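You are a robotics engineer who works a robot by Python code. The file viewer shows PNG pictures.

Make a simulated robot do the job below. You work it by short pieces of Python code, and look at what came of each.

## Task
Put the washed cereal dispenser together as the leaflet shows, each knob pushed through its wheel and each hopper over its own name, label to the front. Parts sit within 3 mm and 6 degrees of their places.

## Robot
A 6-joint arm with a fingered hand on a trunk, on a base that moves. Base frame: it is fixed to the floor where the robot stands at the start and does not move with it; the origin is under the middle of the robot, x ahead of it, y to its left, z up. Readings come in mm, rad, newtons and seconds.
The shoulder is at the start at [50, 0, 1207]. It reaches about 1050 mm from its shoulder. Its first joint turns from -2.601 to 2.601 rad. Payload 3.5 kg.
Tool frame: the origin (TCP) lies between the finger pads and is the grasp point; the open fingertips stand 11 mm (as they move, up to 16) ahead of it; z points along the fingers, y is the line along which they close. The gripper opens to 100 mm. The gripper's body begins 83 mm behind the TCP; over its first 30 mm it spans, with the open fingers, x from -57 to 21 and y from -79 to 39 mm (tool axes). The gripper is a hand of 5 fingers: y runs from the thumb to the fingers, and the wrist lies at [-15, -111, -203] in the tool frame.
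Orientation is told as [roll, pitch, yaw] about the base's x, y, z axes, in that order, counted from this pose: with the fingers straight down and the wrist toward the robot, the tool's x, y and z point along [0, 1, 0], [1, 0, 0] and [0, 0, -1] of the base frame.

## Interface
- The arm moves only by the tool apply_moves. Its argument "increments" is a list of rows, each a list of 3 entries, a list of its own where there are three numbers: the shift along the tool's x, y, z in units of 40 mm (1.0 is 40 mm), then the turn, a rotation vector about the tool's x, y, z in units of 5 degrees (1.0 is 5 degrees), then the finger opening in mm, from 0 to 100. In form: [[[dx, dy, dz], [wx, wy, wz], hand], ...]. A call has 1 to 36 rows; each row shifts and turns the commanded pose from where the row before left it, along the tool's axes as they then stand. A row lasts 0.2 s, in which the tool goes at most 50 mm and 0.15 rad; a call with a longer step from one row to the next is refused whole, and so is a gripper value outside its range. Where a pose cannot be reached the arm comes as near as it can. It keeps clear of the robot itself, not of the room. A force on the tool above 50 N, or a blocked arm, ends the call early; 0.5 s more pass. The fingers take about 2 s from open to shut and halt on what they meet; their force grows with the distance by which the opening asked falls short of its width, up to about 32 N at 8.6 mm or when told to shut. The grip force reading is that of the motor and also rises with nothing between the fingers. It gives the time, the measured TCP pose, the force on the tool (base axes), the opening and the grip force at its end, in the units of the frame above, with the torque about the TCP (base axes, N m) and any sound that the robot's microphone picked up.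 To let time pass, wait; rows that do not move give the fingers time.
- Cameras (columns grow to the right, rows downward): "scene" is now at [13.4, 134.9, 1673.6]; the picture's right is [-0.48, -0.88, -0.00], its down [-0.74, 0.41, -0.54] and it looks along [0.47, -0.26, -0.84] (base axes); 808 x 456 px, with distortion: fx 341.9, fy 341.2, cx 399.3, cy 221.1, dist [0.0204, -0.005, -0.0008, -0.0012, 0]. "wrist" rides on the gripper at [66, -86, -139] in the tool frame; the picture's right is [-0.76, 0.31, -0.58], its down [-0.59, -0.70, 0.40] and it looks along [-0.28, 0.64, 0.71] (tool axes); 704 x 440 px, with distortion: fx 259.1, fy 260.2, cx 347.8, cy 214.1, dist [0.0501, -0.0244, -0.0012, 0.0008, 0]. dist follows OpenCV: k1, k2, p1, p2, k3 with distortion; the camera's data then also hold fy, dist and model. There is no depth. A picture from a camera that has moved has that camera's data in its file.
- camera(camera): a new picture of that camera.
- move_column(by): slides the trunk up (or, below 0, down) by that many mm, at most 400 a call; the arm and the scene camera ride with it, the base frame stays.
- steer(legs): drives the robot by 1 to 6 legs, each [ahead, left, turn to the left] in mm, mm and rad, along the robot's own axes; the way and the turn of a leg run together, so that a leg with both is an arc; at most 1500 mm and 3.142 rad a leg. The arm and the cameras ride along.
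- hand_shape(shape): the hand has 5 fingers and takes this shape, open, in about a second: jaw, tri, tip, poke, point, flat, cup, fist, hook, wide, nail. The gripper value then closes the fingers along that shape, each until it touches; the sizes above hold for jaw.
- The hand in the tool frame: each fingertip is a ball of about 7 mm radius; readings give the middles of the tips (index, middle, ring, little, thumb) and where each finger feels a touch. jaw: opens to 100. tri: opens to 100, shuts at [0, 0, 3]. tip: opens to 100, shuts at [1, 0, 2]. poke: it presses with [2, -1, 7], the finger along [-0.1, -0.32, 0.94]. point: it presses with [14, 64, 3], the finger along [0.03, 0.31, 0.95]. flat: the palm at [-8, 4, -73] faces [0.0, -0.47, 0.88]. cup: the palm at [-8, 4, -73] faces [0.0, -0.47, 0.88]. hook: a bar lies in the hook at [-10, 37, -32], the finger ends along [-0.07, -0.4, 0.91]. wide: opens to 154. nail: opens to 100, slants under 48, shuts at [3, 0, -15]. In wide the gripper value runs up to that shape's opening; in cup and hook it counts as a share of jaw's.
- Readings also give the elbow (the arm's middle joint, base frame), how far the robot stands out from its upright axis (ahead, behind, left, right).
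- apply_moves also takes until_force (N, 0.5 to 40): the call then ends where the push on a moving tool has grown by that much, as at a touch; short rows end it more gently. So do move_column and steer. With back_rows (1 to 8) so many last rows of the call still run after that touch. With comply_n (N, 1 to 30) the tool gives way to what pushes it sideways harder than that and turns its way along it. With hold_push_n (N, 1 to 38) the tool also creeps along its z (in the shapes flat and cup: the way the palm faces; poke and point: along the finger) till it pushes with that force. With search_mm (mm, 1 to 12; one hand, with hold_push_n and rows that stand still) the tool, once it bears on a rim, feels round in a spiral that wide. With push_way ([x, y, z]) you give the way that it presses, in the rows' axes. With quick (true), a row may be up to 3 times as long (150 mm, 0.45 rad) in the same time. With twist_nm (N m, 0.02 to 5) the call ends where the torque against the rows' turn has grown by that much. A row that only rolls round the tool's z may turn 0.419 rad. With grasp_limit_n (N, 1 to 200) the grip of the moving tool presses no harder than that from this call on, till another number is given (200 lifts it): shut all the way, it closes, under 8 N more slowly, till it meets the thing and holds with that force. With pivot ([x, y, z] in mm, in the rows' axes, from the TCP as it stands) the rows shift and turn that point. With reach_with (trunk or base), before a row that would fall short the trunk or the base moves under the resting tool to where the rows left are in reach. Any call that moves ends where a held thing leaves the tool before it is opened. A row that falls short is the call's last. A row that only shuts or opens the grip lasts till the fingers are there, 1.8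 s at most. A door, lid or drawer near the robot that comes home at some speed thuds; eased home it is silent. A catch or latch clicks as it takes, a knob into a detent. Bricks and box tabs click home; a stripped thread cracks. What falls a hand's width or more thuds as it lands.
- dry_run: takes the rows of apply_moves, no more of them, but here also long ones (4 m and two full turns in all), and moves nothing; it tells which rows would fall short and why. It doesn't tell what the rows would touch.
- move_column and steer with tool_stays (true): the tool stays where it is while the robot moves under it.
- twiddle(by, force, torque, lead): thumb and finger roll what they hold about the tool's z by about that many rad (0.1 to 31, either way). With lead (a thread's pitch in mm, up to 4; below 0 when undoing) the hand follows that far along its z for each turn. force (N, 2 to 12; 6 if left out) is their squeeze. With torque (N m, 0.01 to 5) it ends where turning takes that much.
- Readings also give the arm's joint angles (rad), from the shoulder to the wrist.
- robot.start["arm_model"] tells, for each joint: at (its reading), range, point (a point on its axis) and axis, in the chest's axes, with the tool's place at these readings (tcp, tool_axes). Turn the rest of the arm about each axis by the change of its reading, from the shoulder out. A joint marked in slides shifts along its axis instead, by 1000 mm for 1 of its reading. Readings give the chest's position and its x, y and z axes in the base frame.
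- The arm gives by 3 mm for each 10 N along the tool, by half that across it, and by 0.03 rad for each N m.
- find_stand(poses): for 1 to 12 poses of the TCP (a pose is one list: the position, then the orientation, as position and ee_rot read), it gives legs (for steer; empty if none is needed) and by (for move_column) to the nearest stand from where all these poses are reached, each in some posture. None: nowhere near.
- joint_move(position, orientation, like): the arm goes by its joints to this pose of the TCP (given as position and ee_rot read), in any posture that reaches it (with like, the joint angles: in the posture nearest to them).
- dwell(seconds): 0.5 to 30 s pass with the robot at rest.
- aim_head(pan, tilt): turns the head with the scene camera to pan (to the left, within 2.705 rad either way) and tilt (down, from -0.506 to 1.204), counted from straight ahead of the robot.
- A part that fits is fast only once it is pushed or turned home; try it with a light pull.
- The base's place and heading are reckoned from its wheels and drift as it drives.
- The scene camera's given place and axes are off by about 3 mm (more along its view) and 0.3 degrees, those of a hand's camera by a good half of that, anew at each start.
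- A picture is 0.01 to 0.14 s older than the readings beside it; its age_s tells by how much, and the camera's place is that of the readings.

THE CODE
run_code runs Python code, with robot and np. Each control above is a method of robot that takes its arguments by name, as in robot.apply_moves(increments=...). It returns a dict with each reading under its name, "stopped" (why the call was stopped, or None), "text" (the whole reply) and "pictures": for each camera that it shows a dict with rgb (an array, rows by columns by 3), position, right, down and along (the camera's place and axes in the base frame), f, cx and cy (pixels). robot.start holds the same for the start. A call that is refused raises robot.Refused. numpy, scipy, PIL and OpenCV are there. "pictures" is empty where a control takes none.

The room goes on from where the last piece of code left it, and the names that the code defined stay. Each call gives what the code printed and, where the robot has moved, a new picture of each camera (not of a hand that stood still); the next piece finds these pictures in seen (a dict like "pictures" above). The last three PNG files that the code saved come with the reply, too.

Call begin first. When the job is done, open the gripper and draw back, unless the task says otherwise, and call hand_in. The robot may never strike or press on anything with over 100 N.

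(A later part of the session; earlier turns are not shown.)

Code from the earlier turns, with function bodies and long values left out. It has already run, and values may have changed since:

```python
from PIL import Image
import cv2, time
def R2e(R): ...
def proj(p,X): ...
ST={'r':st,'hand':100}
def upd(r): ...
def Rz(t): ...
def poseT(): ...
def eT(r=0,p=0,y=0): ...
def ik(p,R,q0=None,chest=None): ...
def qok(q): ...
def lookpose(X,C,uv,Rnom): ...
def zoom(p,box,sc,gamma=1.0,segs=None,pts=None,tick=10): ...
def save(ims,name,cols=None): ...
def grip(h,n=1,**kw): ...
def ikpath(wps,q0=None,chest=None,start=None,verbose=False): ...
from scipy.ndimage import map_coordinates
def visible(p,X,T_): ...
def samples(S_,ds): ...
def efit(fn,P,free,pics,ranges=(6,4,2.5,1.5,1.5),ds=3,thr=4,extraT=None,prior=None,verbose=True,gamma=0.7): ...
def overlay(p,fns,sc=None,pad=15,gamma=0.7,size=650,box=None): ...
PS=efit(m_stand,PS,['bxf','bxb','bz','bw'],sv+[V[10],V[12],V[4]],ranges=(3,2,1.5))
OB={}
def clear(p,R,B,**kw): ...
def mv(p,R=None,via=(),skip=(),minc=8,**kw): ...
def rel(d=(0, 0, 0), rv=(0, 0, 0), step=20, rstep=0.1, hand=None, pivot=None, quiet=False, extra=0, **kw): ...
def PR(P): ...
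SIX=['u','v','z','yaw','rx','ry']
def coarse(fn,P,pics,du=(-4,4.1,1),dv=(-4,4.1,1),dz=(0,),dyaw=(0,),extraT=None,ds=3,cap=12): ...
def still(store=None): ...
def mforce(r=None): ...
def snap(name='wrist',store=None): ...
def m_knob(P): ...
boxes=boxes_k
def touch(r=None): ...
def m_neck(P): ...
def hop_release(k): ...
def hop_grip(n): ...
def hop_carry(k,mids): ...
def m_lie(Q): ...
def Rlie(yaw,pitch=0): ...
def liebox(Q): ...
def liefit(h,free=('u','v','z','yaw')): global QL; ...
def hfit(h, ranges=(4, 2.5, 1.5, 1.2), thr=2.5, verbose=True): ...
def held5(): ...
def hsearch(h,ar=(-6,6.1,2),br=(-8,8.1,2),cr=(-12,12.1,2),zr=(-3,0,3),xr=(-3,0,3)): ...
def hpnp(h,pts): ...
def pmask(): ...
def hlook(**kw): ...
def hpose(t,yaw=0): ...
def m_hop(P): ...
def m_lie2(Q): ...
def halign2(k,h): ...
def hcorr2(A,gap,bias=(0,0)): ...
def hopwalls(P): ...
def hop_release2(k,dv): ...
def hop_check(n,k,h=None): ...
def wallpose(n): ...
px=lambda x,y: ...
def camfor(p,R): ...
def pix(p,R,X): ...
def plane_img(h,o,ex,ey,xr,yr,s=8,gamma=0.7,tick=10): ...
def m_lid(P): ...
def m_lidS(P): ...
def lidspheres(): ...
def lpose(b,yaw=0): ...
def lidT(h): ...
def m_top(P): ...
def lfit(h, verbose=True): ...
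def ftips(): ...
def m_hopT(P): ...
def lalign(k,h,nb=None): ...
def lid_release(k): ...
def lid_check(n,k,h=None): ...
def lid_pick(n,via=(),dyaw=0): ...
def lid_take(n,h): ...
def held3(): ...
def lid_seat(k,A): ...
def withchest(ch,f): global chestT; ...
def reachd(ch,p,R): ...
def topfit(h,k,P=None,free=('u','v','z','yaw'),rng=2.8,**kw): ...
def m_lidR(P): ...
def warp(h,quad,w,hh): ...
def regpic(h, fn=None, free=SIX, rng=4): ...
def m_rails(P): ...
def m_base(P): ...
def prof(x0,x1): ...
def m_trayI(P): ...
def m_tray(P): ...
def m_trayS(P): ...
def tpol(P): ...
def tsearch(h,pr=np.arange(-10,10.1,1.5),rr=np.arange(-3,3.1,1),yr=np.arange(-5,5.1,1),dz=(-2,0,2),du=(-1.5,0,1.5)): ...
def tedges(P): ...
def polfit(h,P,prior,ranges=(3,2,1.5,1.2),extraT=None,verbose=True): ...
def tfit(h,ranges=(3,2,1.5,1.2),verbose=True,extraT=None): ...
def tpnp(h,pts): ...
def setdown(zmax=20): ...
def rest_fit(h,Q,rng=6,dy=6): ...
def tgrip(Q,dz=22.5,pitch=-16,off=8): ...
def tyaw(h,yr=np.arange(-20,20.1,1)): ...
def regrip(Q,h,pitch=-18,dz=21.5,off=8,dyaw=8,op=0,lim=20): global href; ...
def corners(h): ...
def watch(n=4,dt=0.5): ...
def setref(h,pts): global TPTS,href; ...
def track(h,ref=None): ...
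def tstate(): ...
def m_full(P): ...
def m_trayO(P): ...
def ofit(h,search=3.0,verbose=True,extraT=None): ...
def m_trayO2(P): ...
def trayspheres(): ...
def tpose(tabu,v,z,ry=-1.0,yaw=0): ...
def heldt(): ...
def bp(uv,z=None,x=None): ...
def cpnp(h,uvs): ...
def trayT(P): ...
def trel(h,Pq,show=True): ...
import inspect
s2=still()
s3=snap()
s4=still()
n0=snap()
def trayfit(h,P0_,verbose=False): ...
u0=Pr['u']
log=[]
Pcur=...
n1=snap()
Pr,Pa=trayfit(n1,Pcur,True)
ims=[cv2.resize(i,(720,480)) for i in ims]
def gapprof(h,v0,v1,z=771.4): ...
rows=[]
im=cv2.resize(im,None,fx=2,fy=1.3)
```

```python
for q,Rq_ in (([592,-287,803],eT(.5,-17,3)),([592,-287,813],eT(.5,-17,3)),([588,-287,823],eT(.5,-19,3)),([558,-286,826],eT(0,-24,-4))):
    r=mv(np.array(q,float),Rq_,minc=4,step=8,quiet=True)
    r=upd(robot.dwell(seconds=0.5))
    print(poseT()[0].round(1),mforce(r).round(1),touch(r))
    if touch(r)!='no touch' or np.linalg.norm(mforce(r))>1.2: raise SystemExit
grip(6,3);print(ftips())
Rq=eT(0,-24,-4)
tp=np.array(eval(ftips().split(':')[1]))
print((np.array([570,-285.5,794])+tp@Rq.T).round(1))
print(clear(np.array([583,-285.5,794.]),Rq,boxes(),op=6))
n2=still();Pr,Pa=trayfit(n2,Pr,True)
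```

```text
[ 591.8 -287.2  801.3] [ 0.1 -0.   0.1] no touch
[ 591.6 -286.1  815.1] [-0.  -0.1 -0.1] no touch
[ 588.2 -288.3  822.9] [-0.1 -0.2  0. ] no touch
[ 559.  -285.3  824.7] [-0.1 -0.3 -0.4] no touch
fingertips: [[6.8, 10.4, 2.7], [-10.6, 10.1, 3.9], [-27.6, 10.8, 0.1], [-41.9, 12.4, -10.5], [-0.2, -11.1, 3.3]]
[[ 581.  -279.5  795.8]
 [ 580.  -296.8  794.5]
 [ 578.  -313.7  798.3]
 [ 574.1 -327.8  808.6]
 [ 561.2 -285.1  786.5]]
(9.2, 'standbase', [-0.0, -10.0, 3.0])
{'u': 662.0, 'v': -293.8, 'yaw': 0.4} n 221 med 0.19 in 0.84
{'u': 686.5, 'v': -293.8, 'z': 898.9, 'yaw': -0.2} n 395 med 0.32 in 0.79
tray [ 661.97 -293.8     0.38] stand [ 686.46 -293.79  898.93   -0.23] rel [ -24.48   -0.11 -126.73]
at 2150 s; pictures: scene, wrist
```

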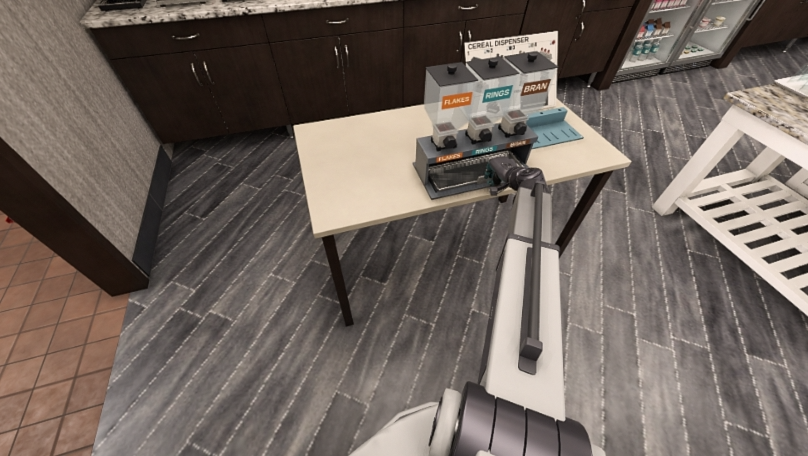

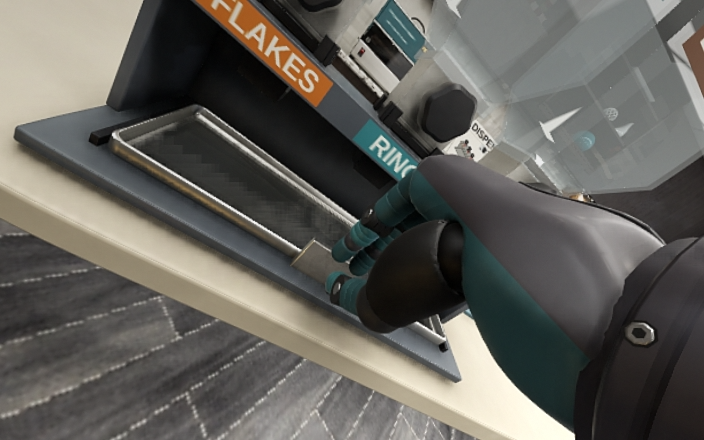

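```python
def gapnum(h):
    out=[]
    for v0,v1 in ((35,65),(125,155)):
        us=np.arange(570,612,0.1);vs=np.linspace(v0,v1,30)
        def prof(z):
            X=np.array([[[u,-293.5+v,z] for u in us] for v in vs]);uv=proj(h,X.reshape(-1,3))
            return map_coordinates(h['rgb'].astype('f4').mean(2),[uv[:,1],uv[:,0]],order=1).reshape(len(vs),-1).mean(0)
        a=prof(771.4);g=np.gradient(cv2.GaussianBlur(a[None].astype('f4'),(0,0),3)[0]);m=(us>574)&(us<582);e=us[m][g[m].argmax()]
        b=prof(771.4+12.5);m=(us>595)&(us<610);w=np.clip(b[m]-0.8*b[m].max(),0,None);c=(us[m]*w).sum()/w.sum()
        out.append(c-e)
    c0=out[0]-(out[1]-out[0])*50/90
    return np.round([out[0],out[1],c0],2)
for h in (s2,s3,n0,log[3],log[7],log[9],log[11],log[12],log[14],n1,n2): print(gapnum(h))
for q in ([564,-285.5,806],[567,-285.5,795],[572,-285.5,794]):
    r=mv(np.array(q,float),Rq,minc=4,step=6,quiet=True)
    r=upd(robot.dwell(seconds=0.5))
    print(poseT()[0].round(1),mforce(r).round(1),touch(r))
    if touch(r)!='no touch' or np.linalg.norm(mforce(r))>1.2: break
n3=snap();print(gapnum(n3))
```

```text
[29.43 29.43 29.43]
[29.9  29.95 29.87]
[29.22 29.19 29.23]
[29.43 29.37 29.47]
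[29.14 29.12 29.15]
[28.64 28.42 28.77]
[28.16 27.65 28.44]
[26.3  25.58 26.7 ]
[24.29 23.44 24.77]
[24.17 23.3  24.65]
[24.38 23.52 24.86]
[ 564.3 -285.1  806.9] [-0.3  0.3 -0.2] no touch
[ 565.2 -286.5  796.4] [ 0.4  0.2 -0.1] no touch
[ 573.1 -285.5  792.3] [-1.  -0.1 -0.3] touch: [-, [-10.8, 26.3, -5.0], -, -, -]
[26.02 24.96 26.61]
at 2154 s; pictures: scene, wrist
```

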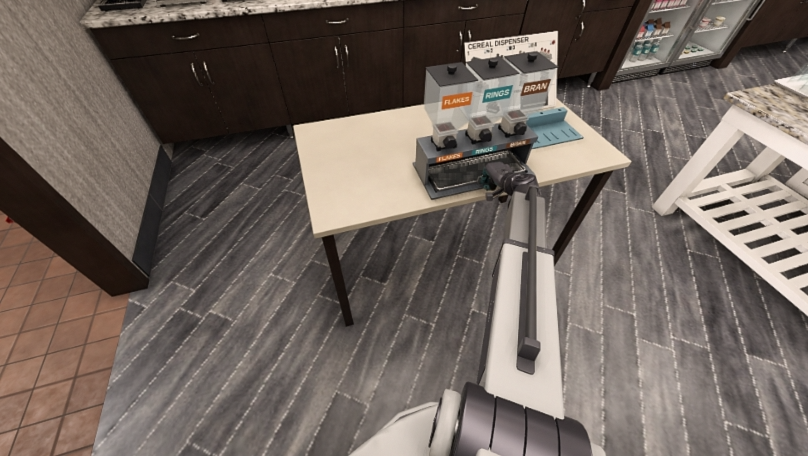

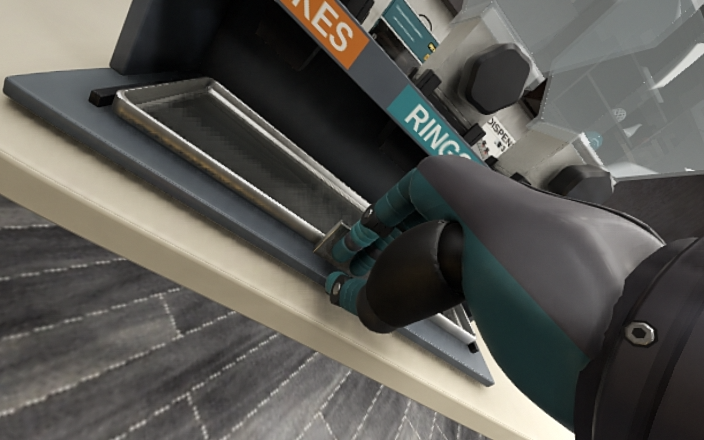

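```python
r=rel((-4,0,0),step=2,extra=3,quiet=True)
r=rel((0,13,0),step=4,extra=3)
print(gapnum(snap()))
for i in range(14):
    r=rel((0.45,0,0),quiet=True,extra=4)
    h=snap();g=gapnum(h)
    print(i,poseT()[0].round(1),mforce(r).round(1),touch(r),g)
    if g[2]>27.0 or np.linalg.norm(mforce(r))>3.5: break
r=rel((-6,0,0),step=2,extra=3)
n4=snap();print(gapnum(n4))
```

```text
T [ 567.4 -272.5  792.3] rpy [ -0.5 -24.1  -3.5] F [-0.9  0.3 -0.2] Tq [ 0.01  0.   -0.01] op 5.0 gf 0.0 q [ 0.62  1.31  0.    0.2   1.04 -0.57 -1.27] 
    mean force: [0.17, 0.08, -0.11]
[26.98 25.9  27.57]
0 [ 568.6 -270.2  791. ] [ 0.1 -0.2  0.1] no touch [27.39 26.33 27.98]
T [ 563.6 -272.3  792.5] rpy [ -0.5 -24.1  -3.5] F [-0.1 -0.2 -1.1] Tq [ 0.03 -0.05  0.02] op 5.0 gf 0.0 q [ 0.63  1.3   0.    0.19  1.05 -0.57 -1.27] 
    mean force: [0.19, -0.26, 0.12]
[26.84 25.71 27.46]
at 2159 s; pictures: scene, wrist
```

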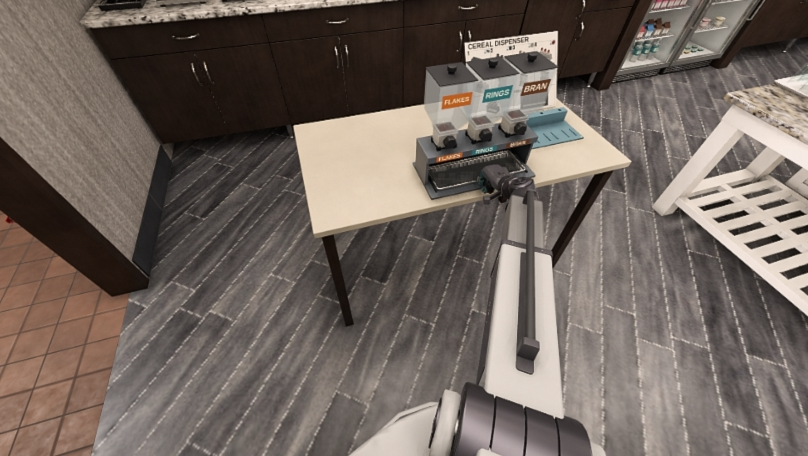

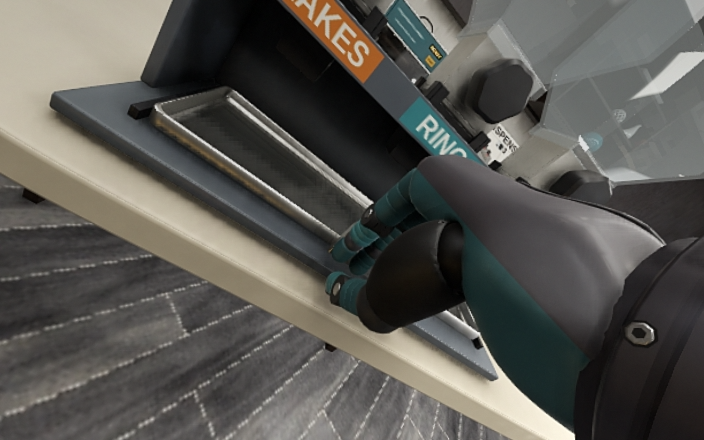

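```python
vs_=[]
for q,Rq_ in (([555,-280,812],eT(0,-24,-4)),([558,-286,826],eT(0,-24,-4)),([560,-260,835],eT(0,-24,5)),([534,-286,835],eT(.9,-24,7.7)),([550,-330,835],eT(0,-24,0))):
    r=mv(np.array(q,float),Rq_,minc=6,step=12,quiet=True)
    h=still();vs_.append(h)
    print(poseT()[0].round(1),touch(),gapnum(h))
    Pr_,Pa=trayfit(h,dict(Pr,u=663))
Image.fromarray(overlay(h,[m_trayO2(Pr_),m_full(Pa)],size=1400,gamma=0.7)).save('a.png')
```

```text
[ 554.5 -279.7  810.8] no touch [26.27 25.35 26.78]
tray [ 662.67 -293.62    0.45] stand [ 686.18 -293.43  898.16   -0.17] rel [ -23.51   -0.25 -125.96]
[ 558.  -287.2  827.4] no touch [25.87 24.92 26.4 ]
tray [ 661.65 -294.      0.6 ] stand [ 685.67 -293.36  897.94   -0.01] rel [ -24.02   -0.64 -125.74]
[ 559.4 -259.   836.2] no touch [26.28 25.36 26.79]
tray [ 662.91 -293.81    0.33] stand [ 684.91 -294.37  899.37   -0.31] rel [ -22.      0.45 -127.17]
[ 534.4 -285.   833.7] no touch [26.7  25.79 27.21]
tray [ 661.8  -292.53    0.3 ] stand [ 686.5  -293.41  899.66   -0.13] rel [ -24.7     0.82 -127.46]
[ 549.4 -331.   834.9] no touch [26.13 25.2  26.64]
tray [ 663.63 -292.38    0.43] stand [ 686.27 -293.06  899.     -0.13] rel [ -22.64    0.64 -126.8 ]
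at 2167 s; pictures: scene, wrist, a.png
```

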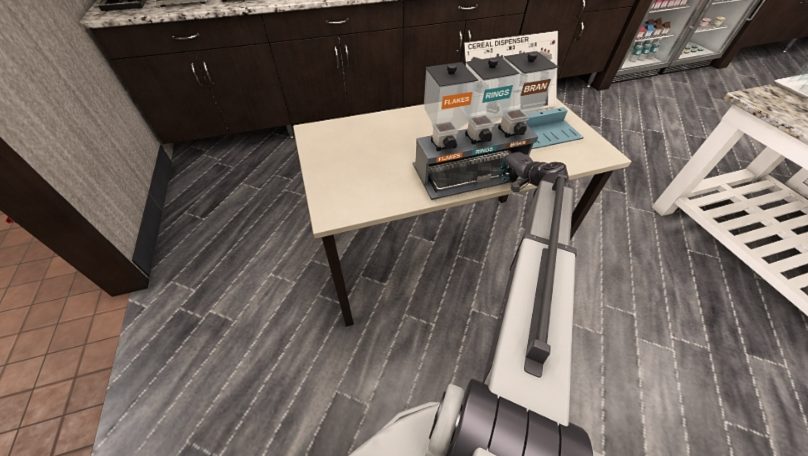

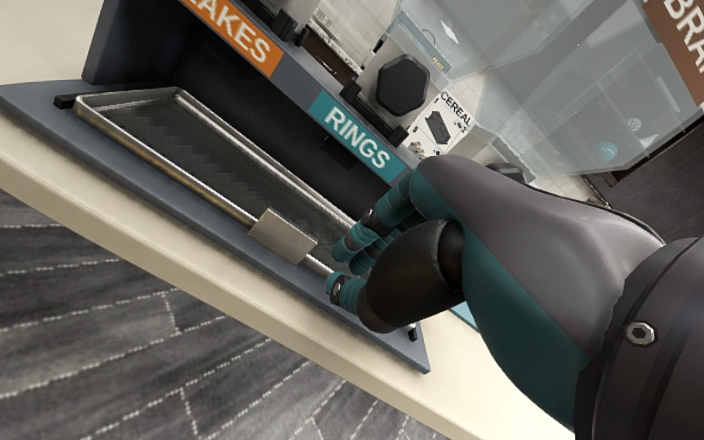

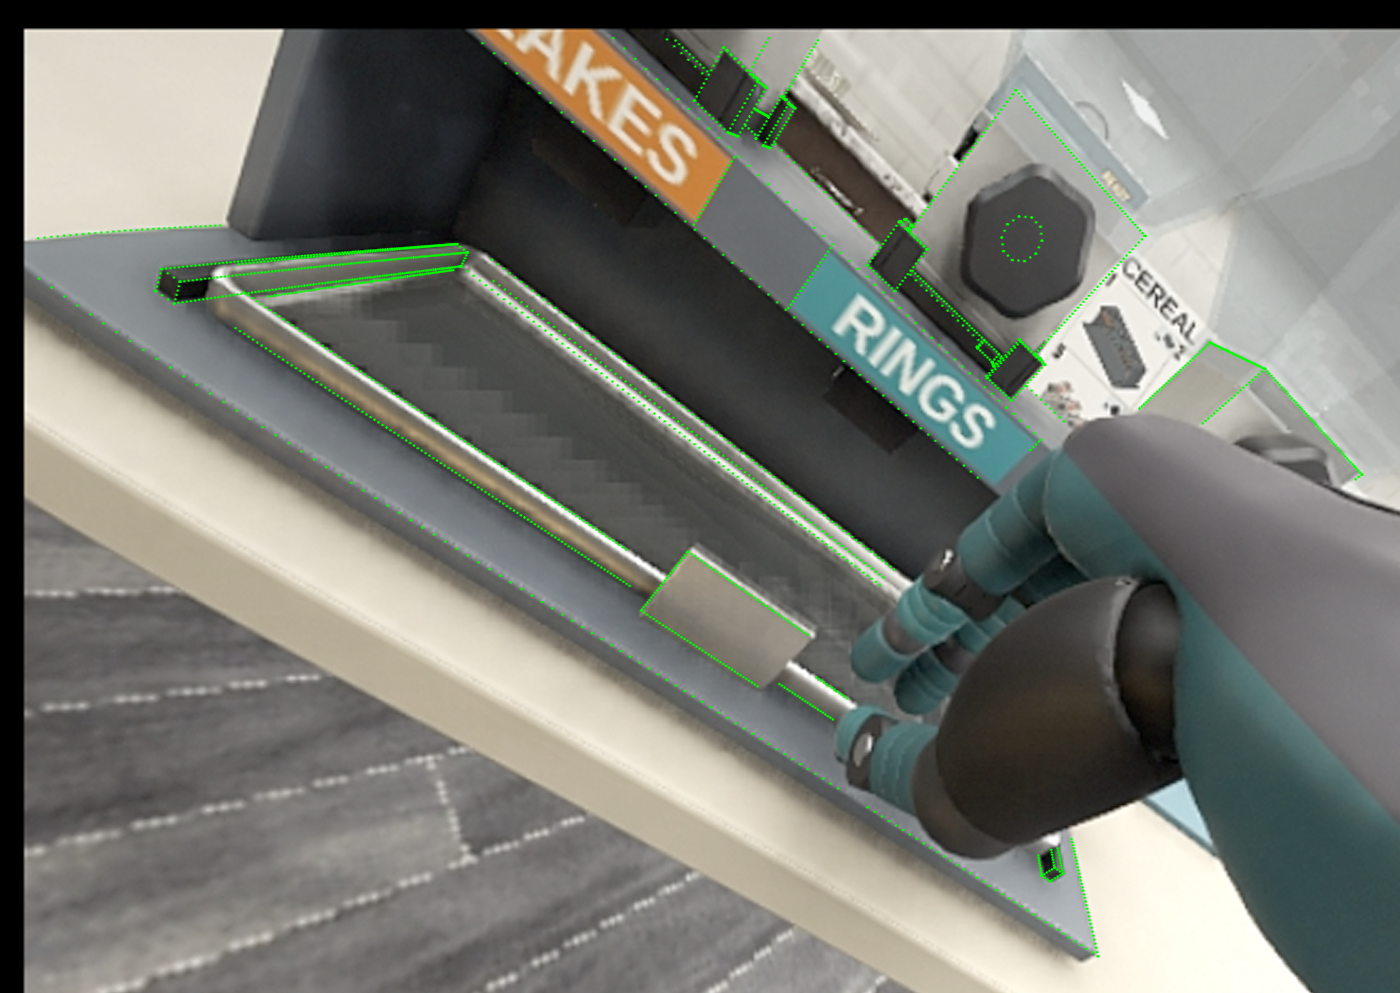

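```python
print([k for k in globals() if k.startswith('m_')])
print({k:(v[0].__name__ if callable(v[0]) else v[0],{a:round(float(b),1) for a,b in v[1].items() if a in SIX}) for k,v in OB.items()})
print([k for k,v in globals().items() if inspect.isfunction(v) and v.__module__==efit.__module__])
```

```text
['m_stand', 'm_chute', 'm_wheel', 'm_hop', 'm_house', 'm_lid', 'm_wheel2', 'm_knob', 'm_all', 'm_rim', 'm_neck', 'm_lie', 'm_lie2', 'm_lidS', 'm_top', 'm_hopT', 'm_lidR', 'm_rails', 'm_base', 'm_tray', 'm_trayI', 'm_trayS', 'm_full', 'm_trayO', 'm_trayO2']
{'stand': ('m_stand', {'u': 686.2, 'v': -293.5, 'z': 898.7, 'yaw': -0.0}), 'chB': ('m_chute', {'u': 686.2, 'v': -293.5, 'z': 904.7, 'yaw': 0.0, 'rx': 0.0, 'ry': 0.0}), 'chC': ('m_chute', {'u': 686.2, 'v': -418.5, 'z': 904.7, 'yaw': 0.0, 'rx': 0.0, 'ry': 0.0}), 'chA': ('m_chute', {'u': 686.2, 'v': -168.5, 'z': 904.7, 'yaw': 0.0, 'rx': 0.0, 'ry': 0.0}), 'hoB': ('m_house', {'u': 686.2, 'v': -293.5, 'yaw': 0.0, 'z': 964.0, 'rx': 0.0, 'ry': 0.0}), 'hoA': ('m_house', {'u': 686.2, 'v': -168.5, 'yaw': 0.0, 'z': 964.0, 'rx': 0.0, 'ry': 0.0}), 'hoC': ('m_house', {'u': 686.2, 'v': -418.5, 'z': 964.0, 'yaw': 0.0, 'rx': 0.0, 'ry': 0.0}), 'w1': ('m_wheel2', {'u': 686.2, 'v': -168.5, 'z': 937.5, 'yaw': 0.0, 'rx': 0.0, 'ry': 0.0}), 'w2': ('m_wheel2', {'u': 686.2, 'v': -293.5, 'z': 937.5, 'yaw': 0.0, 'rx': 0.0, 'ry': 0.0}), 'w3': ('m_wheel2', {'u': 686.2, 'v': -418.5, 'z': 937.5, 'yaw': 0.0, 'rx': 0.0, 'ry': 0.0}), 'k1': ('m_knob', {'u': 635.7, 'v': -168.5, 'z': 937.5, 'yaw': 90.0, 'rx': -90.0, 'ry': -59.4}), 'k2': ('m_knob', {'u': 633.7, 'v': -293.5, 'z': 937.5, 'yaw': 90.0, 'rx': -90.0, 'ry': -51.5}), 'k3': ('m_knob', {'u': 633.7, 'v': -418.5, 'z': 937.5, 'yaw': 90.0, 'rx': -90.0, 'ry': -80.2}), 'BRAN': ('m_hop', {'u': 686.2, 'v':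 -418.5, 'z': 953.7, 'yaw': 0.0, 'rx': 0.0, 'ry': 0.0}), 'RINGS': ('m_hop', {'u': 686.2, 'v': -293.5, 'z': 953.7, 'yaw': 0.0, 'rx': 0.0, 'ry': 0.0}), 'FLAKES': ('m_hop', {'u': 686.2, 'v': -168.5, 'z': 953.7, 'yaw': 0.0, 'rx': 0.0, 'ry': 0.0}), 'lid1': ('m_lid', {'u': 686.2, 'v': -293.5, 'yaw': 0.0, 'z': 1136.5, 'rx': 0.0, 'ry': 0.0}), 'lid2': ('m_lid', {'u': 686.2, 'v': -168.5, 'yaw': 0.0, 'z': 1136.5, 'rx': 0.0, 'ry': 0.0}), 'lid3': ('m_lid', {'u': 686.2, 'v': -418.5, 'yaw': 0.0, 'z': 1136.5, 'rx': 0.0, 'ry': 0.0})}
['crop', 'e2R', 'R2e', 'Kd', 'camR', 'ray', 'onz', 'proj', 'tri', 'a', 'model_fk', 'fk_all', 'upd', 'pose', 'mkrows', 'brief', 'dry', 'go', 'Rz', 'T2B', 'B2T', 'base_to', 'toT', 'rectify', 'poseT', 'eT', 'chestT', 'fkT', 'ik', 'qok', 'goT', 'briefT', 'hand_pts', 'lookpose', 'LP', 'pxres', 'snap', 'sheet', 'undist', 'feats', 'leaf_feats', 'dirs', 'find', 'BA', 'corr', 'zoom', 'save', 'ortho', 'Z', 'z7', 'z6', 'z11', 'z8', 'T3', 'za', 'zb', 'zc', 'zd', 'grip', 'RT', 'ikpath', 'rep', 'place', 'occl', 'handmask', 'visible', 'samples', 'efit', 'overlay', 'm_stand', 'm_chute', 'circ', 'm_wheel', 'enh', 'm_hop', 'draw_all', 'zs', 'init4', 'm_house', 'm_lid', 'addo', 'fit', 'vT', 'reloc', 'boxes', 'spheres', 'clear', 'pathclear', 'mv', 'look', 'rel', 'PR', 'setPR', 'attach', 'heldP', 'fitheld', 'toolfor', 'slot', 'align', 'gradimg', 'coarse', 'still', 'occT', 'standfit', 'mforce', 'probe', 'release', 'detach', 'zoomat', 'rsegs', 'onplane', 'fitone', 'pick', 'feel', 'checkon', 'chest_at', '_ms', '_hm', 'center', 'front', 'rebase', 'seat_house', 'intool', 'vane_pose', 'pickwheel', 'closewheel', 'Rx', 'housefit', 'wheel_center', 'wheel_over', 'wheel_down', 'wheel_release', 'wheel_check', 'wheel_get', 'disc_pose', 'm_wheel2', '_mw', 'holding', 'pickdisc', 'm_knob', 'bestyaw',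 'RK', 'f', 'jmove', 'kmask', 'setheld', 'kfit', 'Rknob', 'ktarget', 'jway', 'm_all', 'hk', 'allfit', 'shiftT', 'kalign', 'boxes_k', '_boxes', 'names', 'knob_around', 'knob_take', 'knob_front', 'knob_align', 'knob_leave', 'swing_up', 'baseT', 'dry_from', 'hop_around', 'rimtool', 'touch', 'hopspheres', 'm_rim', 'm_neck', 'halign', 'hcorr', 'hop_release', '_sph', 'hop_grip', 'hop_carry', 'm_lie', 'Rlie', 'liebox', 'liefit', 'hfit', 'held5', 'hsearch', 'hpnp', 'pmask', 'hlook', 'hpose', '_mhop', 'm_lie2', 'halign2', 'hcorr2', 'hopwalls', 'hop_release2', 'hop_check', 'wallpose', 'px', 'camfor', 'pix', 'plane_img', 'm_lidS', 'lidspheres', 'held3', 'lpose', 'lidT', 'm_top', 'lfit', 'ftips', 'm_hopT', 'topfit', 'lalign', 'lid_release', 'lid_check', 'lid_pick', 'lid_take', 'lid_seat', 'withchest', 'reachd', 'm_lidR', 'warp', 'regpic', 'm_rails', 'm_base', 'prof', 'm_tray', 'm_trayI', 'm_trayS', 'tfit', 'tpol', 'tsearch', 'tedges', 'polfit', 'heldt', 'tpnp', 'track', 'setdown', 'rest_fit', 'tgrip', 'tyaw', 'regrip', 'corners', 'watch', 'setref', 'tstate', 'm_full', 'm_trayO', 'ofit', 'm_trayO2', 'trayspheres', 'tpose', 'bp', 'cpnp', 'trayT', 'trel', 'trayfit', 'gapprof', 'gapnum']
at 2167 s; pictures: none, as the robot has not moved
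```

```python
B_=boxes()+[('tray',np.array([662,-293.5,788.]),0,np.array([67,170,17]))]
cands={}
for k in (1,0,-1):
    X=np.array([650,-293.5+125*k,937.5]);L=[]
    for side in (1,-1):
        best=None
        for du in (-70,-100,-130,-160):
            for dv in (100,130,160):
                for dz in (20,50,80):
                    C=X+np.array([du,side*dv,dz])
                    for uv in ((200,150),(300,110),(130,200),(420,80),(540,90)):
                        for yw in (-60,-30,0,30):
                            p,R=lookpose(X,C,uv,eT(0,-15,yw));e=np.degrees(R2e(R))
                            if abs(e[0])>25 or not(-35<e[1]<15) or not(-55<e[2]<45): continue
                            c=clear(p,R,B_,op=6)
                            if c[0]<35: continue
                            d=np.linalg.norm(C-X);sc=np.sqrt(1-(du/d)**2)/d
                            if best is None or sc>best[0]: best=(sc,p,R,C,uv,c,e)
        if best:
            q=ik(best[1],best[2],np.array(ST['r']['joint angles']));print(k,side,round(best[0]*260,2),best[1].round(0),best[6].round(0),best[3],best[4],best[5],q.round(2),qok(q));cands[k,side]=best
```

```text
1 1 1.54 [ 565. -206.  908.] [-21. -29. -54.] [580.  -38.5 957.5] (300, 110) (39.6, 'k1', [8.0, 28.0, -72.0]) [ 0.2   1.44  0.    0.18 -1.22 -1.04  1.17] True
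0 1 1.54 [ 565. -331.  908.] [-21. -29. -54.] [ 580.  -163.5  957.5] (300, 110) (36.9, 'k1', [66.0, -86.0, -143.0]) [ 0.37  1.45  0.    0.22 -1.19 -0.87  1.08] True
-1 1 1.26 [ 565. -482.  955.] [-15. -27. -47.] [ 550.  -318.5 1017.5] (200, 150) (38.0, 'BRAN', [8.0, 28.0, -72.0]) [ 0.61  1.53  0.    0.26 -0.79 -0.56  0.64] True
-1 -1 1.11 [ 695. -533.  929.] [ 11. -29.  33.] [ 550.  -578.5 1017.5] (200, 150) (37.0, 'standtop', [6.0, 11.0, 3.0]) [ 0.84  1.51  0.    0.58  1.16 -1.56 -1.45] False
at 2167 s; pictures: none, as the robot has not moved
```

```python
Rv=eT(0,-24,-10)
W=[(np.array([535,v,885.]),Rv) for v in (-440,-370,-300,-230,-160)]
for w in W: print(clear(w[0],w[1],B_,op=6),camfor(*w).round(0))
qs=ikpath([(np.array([535,-350,870.]),Rv)]+W);print([ (q.round(2).tolist(),qok(q)) for q in qs])
```

```text
(77.5, 'standtop', [6.0, 11.0, 3.0]) [ 414. -350.  975.]
(77.5, 'standtop', [6.0, 11.0, 3.0]) [ 414. -280.  975.]
(77.5, 'standtop', [6.0, 11.0, 3.0]) [ 414. -210.  975.]
(77.5, 'standtop', [6.0, 11.0, 3.0]) [ 414. -140.  975.]
(77.5, 'standtop', [6.0, 11.0, 3.0]) [414. -70. 975.]
[([0.73, 1.4, 0.0, 0.21, 0.97, -0.69, -1.19], True), ([0.73, 1.42, 0.0, 0.19, 0.9, -0.63, -1.08], True), ([0.76, 1.43, 0.0, 0.21, 0.91, -0.66, -1.1], True), ([0.79, 1.44, 0.0, 0.23, 0.92, -0.69, -1.12], True), ([0.82, 1.45, 0.0, 0.25, 0.92, -0.72, -1.13], True), ([0.79, 1.45, 0.0, 0.23, 0.91, -0.69, -1.1], True), ([0.75, 1.45, 0.0, 0.2, 0.89, -0.66, -1.07], True), ([0.71, 1.44, 0.0, 0.18, 0.86, -0.63, -1.04], True), ([0.67, 1.44, 0.0, 0.16, 0.84, -0.6, -1.0], True), ([0.62, 1.43, 0.0, 0.14, 0.8, -0.56, -0.95], True), ([0.58, 1.43, 0.0, 0.12, 0.76, -0.53, -0.89], True), ([0.53, 1.42, 0.0, 0.1, 0.7, -0.49, -0.82], True), ([0.47, 1.42, 0.0, 0.08, 0.63, -0.45, -0.73], True)]
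at 2167 s; pictures: none, as the robot has not moved
```

```python
sw=[]
mv(np.array([540,-350,865.]),Rv,minc=20,step=15,quiet=True)
for v in (-500,-420,-340,-260,-180):
    mv(np.array([558,v,885.]),Rv,minc=35,step=25,quiet=True);h=still();sw.append(h);print(poseT()[0].round(0),touch())
save([h['rgb'] for h in sw[:4]],'a.png',2)
```

```text
[ 558. -501.  884.] no touch
[ 558. -420.  886.] no touch
[ 560. -340.  886.] no touch
[ 558. -260.  886.] no touch
[ 557. -179.  883.] no touch
at 2178 s; pictures: scene, wrist, a.png
```

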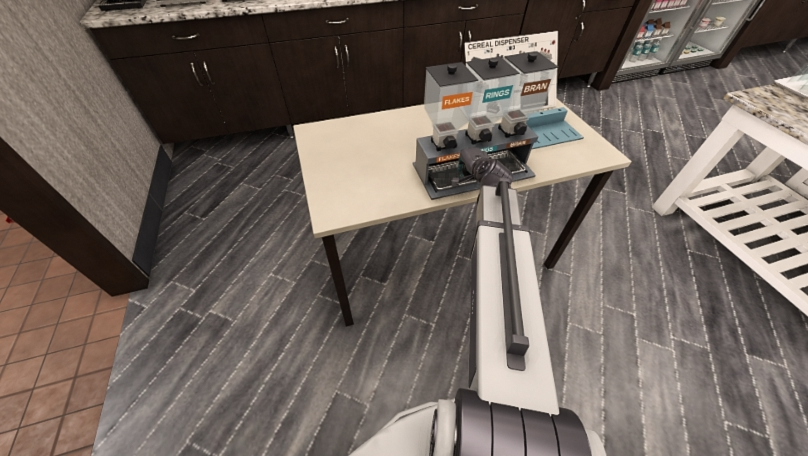

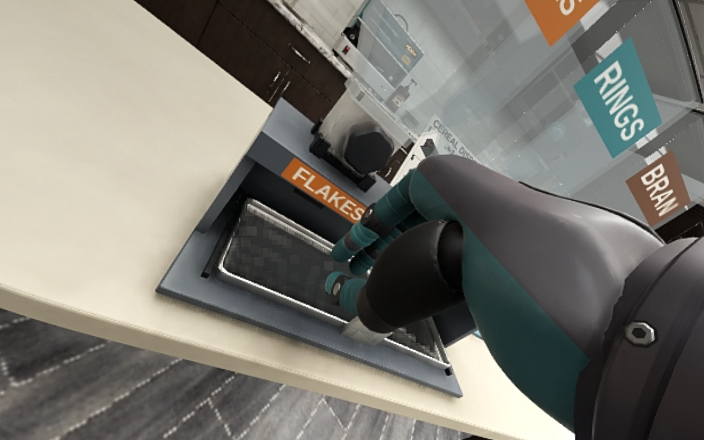

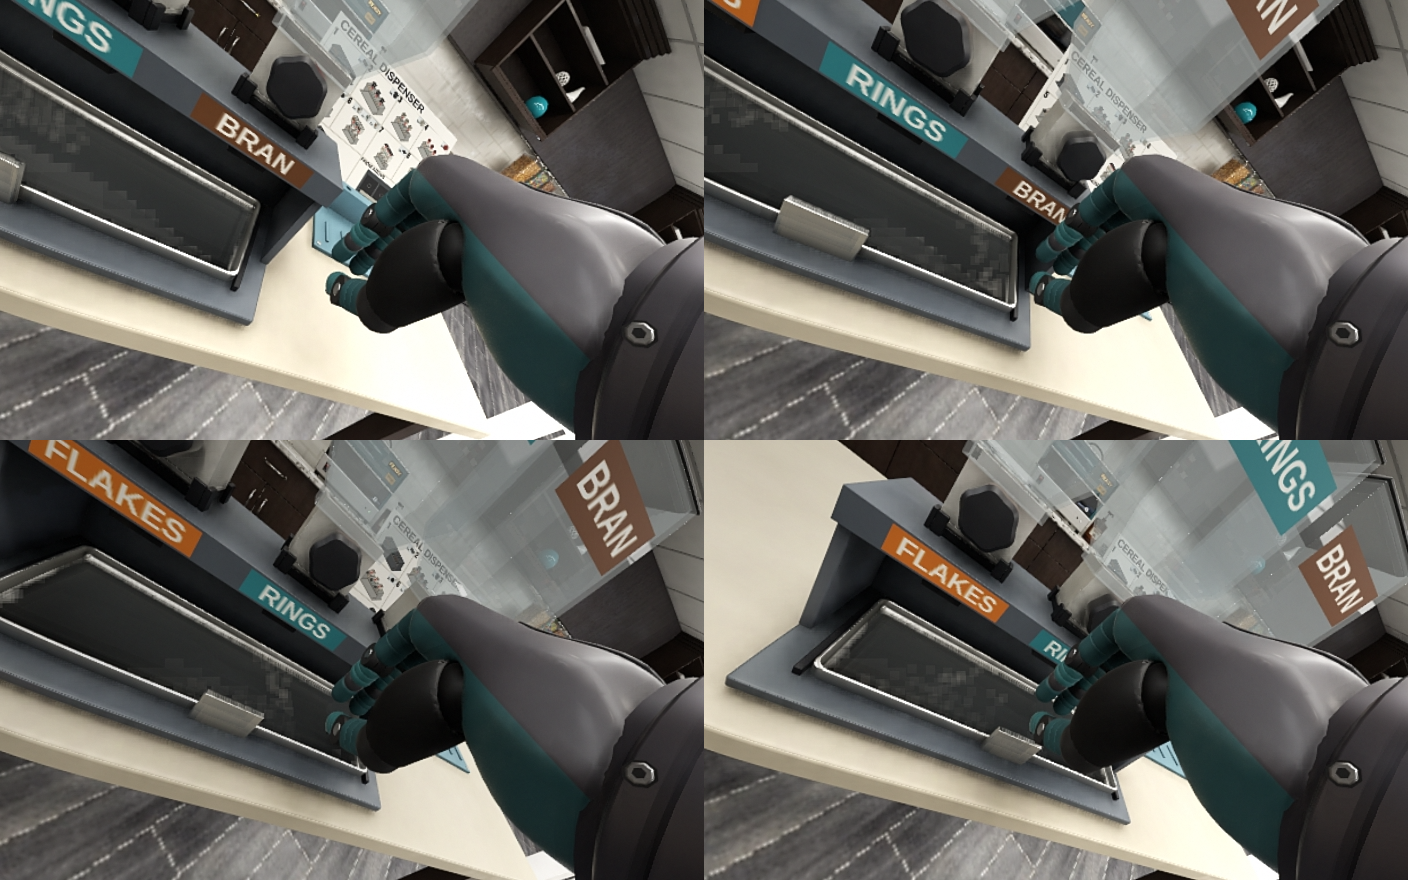

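```python
import copy
def regd(h):
    ex=np.vstack([m_knob(OB[n][1])[1] for n in ('k1','k2','k3')]+[trayT(Pr)])
    P=coarse(m_full,PS,[h],(-4,4.1,1),(-4,4.1,1),extraT=ex);P=efit(m_full,P,['u','v','z','yaw'],[h],ranges=(2.5,1.5,1.2),gamma=0.6,extraT=ex,verbose=False)
    g=dict(h);Rr=Rz(-np.radians(P['yaw']-PS['yaw']));c=np.array([P['u'],P['v'],P['z']]);c0=np.array([PS['u'],PS['v'],PS['z']])
    g['position']=Rr@(h['position']-c)+c0
    for k_ in ('right','down','along'): g[k_]=Rr@h[k_]
    g['tool']=(Rr@(h['tool'][0]-c)+c0,Rr@h['tool'][1]);return g
G=[regd(h) for h in sw+vs_+[s3,s4]]
def m_head(P):
    S,T_=m_knob(P);t,R=PR(P);z=(S.mean(1)-t)@R[:,2];return S[z>-19],T_
ims=[]
for n,k in (('k1',1),('k2',0),('k3',-1)):
    P=dict(OB[n][1]);X=np.array([P['u'],P['v'],P['z']])
    use=[g for g in G if (lambda u:30<u[0]<470 and 25<u[1]<165)(proj(g,X[None])[0])]
    best=None
    for ry in range(0,60,10):
        Q=efit(m_head,dict(P,u=634.,ry=-40.-ry),['u','v','z','ry'],use,ranges=(3,2,1.5,1.2),gamma=0.5,verbose=False,ds=2)
        S,T_=m_head(Q);si,tt=samples(S,1.5);Xs=S[si,0]+(S[si,1]-S[si,0])*tt[:,None];sc=0
        for g in use:
            ok,uv=visible(g,Xs,T_);gi=cv2.GaussianBlur((255*(g['rgb']/255.)**.5).astype('f4').mean(2),(0,0),.7);gm=np.hypot(*np.gradient(gi));sc+=map_coordinates(gm,[uv[ok,1],uv[ok,0]],order=1).mean()
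        if best is None or sc>best[0]: best=(sc,Q)
    Q=best[1];print(n,len(use),np.round([Q['u']-PS['u'],Q['v']-PS['v']-125*k,Q['z']-PS['z'],Q['ry']],1))
    for g in (use[0],use[-1],use[len(use)//2]):
        uv=proj(g,X[None])[0];ims.append(cv2.resize(overlay(g,[m_head(Q)],box=np.r_[uv-55,uv+55].astype(int),sc=4,gamma=0.5),(440,440)))
save(ims,'a.png',3)
```

```text
k1 3 [-52.6   0.1  37.5 -66.1]
k2 7 [-53.2   0.6  37.4 -53.6]
k3 2 [-53.5  -0.2  38.1 -75.1]
at 2178 s; pictures: a.png
```

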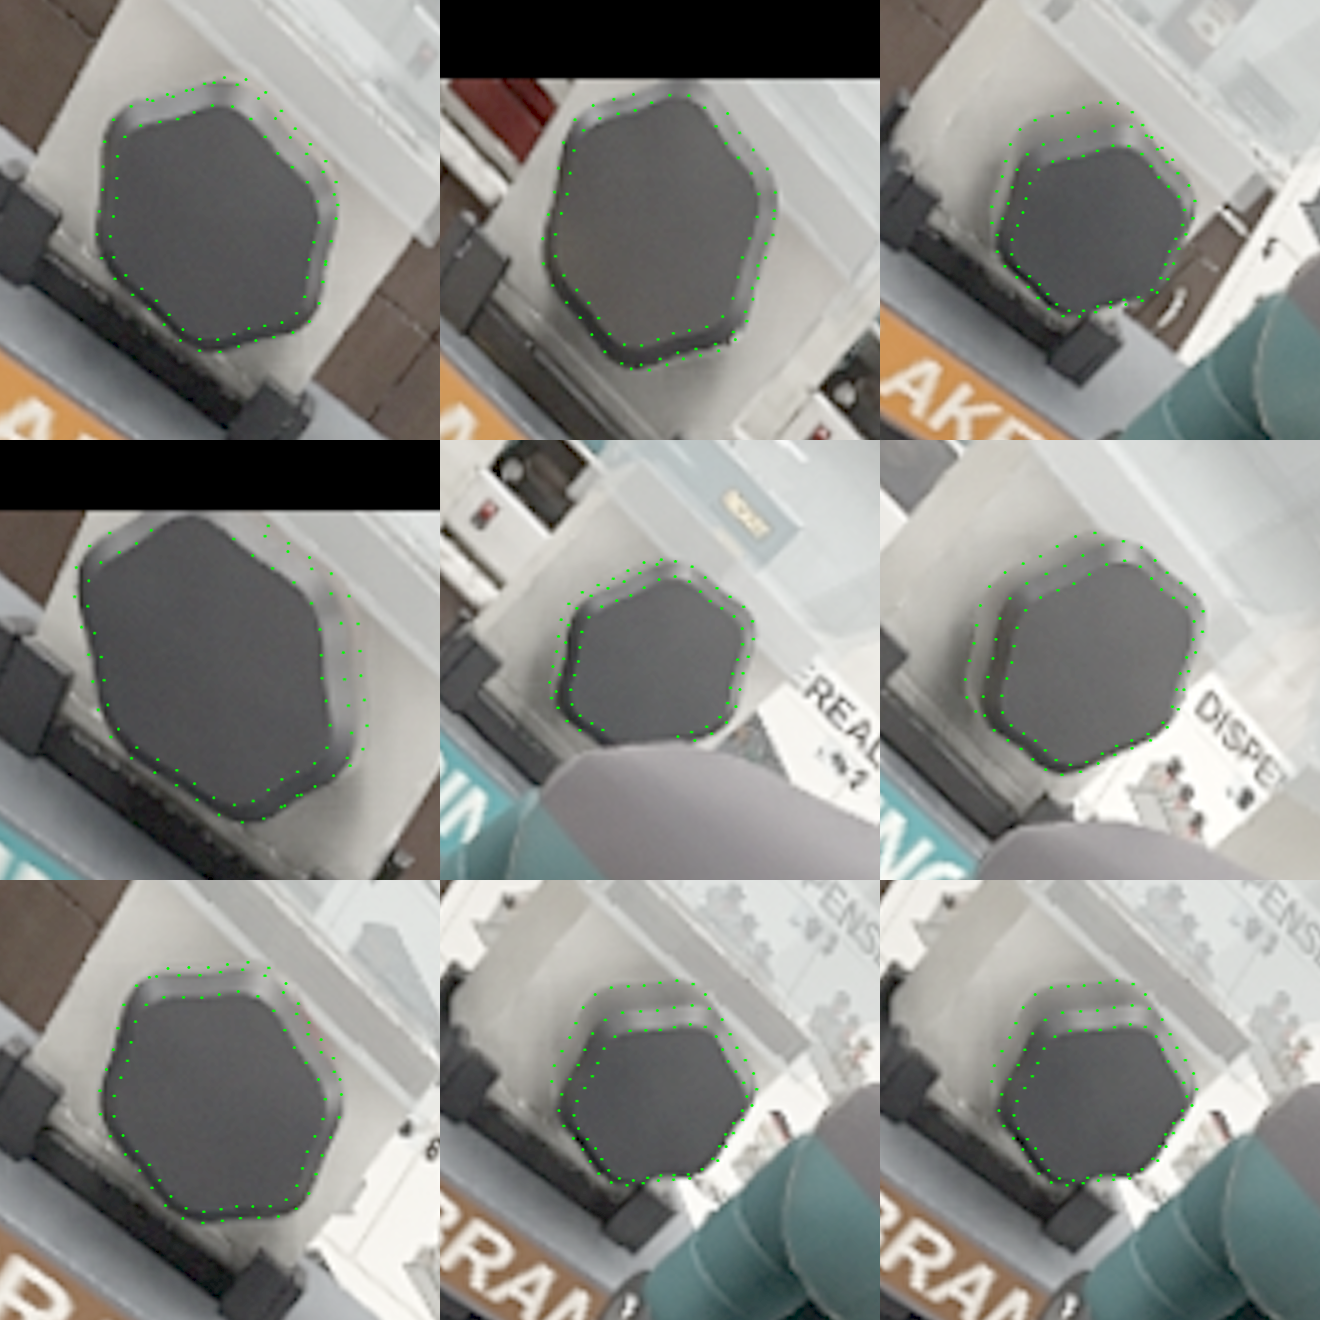

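```python
p1=np.array([500,-250,960.]);p2=np.array([490,-330,1060.]);R2_=eT(0,-24,-10)
qs=ikpath([(p1,Rv),(p2,R2_)]);print([(q.round(2).tolist(),qok(q)) for q in qs[-3:]])
mv(p1,Rv,minc=35,step=25)
grip(80,6)
mv(p2,R2_,minc=35,step=25)
f1=still();sc1=snap('scene')
g=regd(f1)
ims=[]
for n,k in (('FLAKES',1),('RINGS',0),('BRAN',-1)):
    P=efit(m_hop,dict(OB[n][1]),list(SIX),[g],ranges=(2.5,1.5,1.2),thr=2)
print(lidT.__name__)
Image.fromarray(zoom(sc1,(395,20,605,215),5.5,0.8,tick=0)).save('a.png')
Image.fromarray(overlay(g,[m_hop(OB[n][1]) for n in ('FLAKES','RINGS','BRAN')]+[m_lidS(dict(OB[n][1],a=56.3)) for n in ('lid1','lid2','lid3')],size=1300,gamma=0.8)).save('b.png')
```

```text
[([0.7, 1.64, 0.0, 0.12, 0.69, -0.76, -0.81], True), ([0.73, 1.68, 0.0, 0.13, 0.69, -0.81, -0.81], True), ([0.75, 1.71, 0.0, 0.15, 0.69, -0.86, -0.8], True)]
T [ 499.3 -250.6  960.3] rpy [  0.1 -23.9 -10.2] F [-0.4  0.2  0.4] Tq [0.   0.   0.02] op 5.0 gf 0.0 q [ 0.64  1.55  0.    0.1   0.69 -0.66 -0.81] 
T [ 491.7 -330.8 1060.3] rpy [ -0.5 -24.2  -9.5] F [-0.5 -0.2 -0.7] Tq [ 0.01  0.01 -0.01] op 80.8 gf 0.1 q [ 0.75  1.71  0.    0.15  0.69 -0.85 -0.81] 
{'u': 686.4, 'v': -168.4, 'z': 953.0, 'yaw': -0.2, 'rx': -0.8, 'ry': 1.1} n 479 med 0.38 in 0.71
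{'u': 683.5, 'v': -292.9, 'z': 953.8, 'yaw': 0.6, 'rx': -0.4, 'ry': 1.2} n 658 med 0.31 in 0.71
{'u': 684.0, 'v': -417.3, 'z': 954.3, 'yaw': -0.3, 'rx': 0.1, 'ry': 1.2} n 287 med 0.27 in 0.8
lidT
at 2184 s; pictures: scene, wrist, a.png, b.png
```

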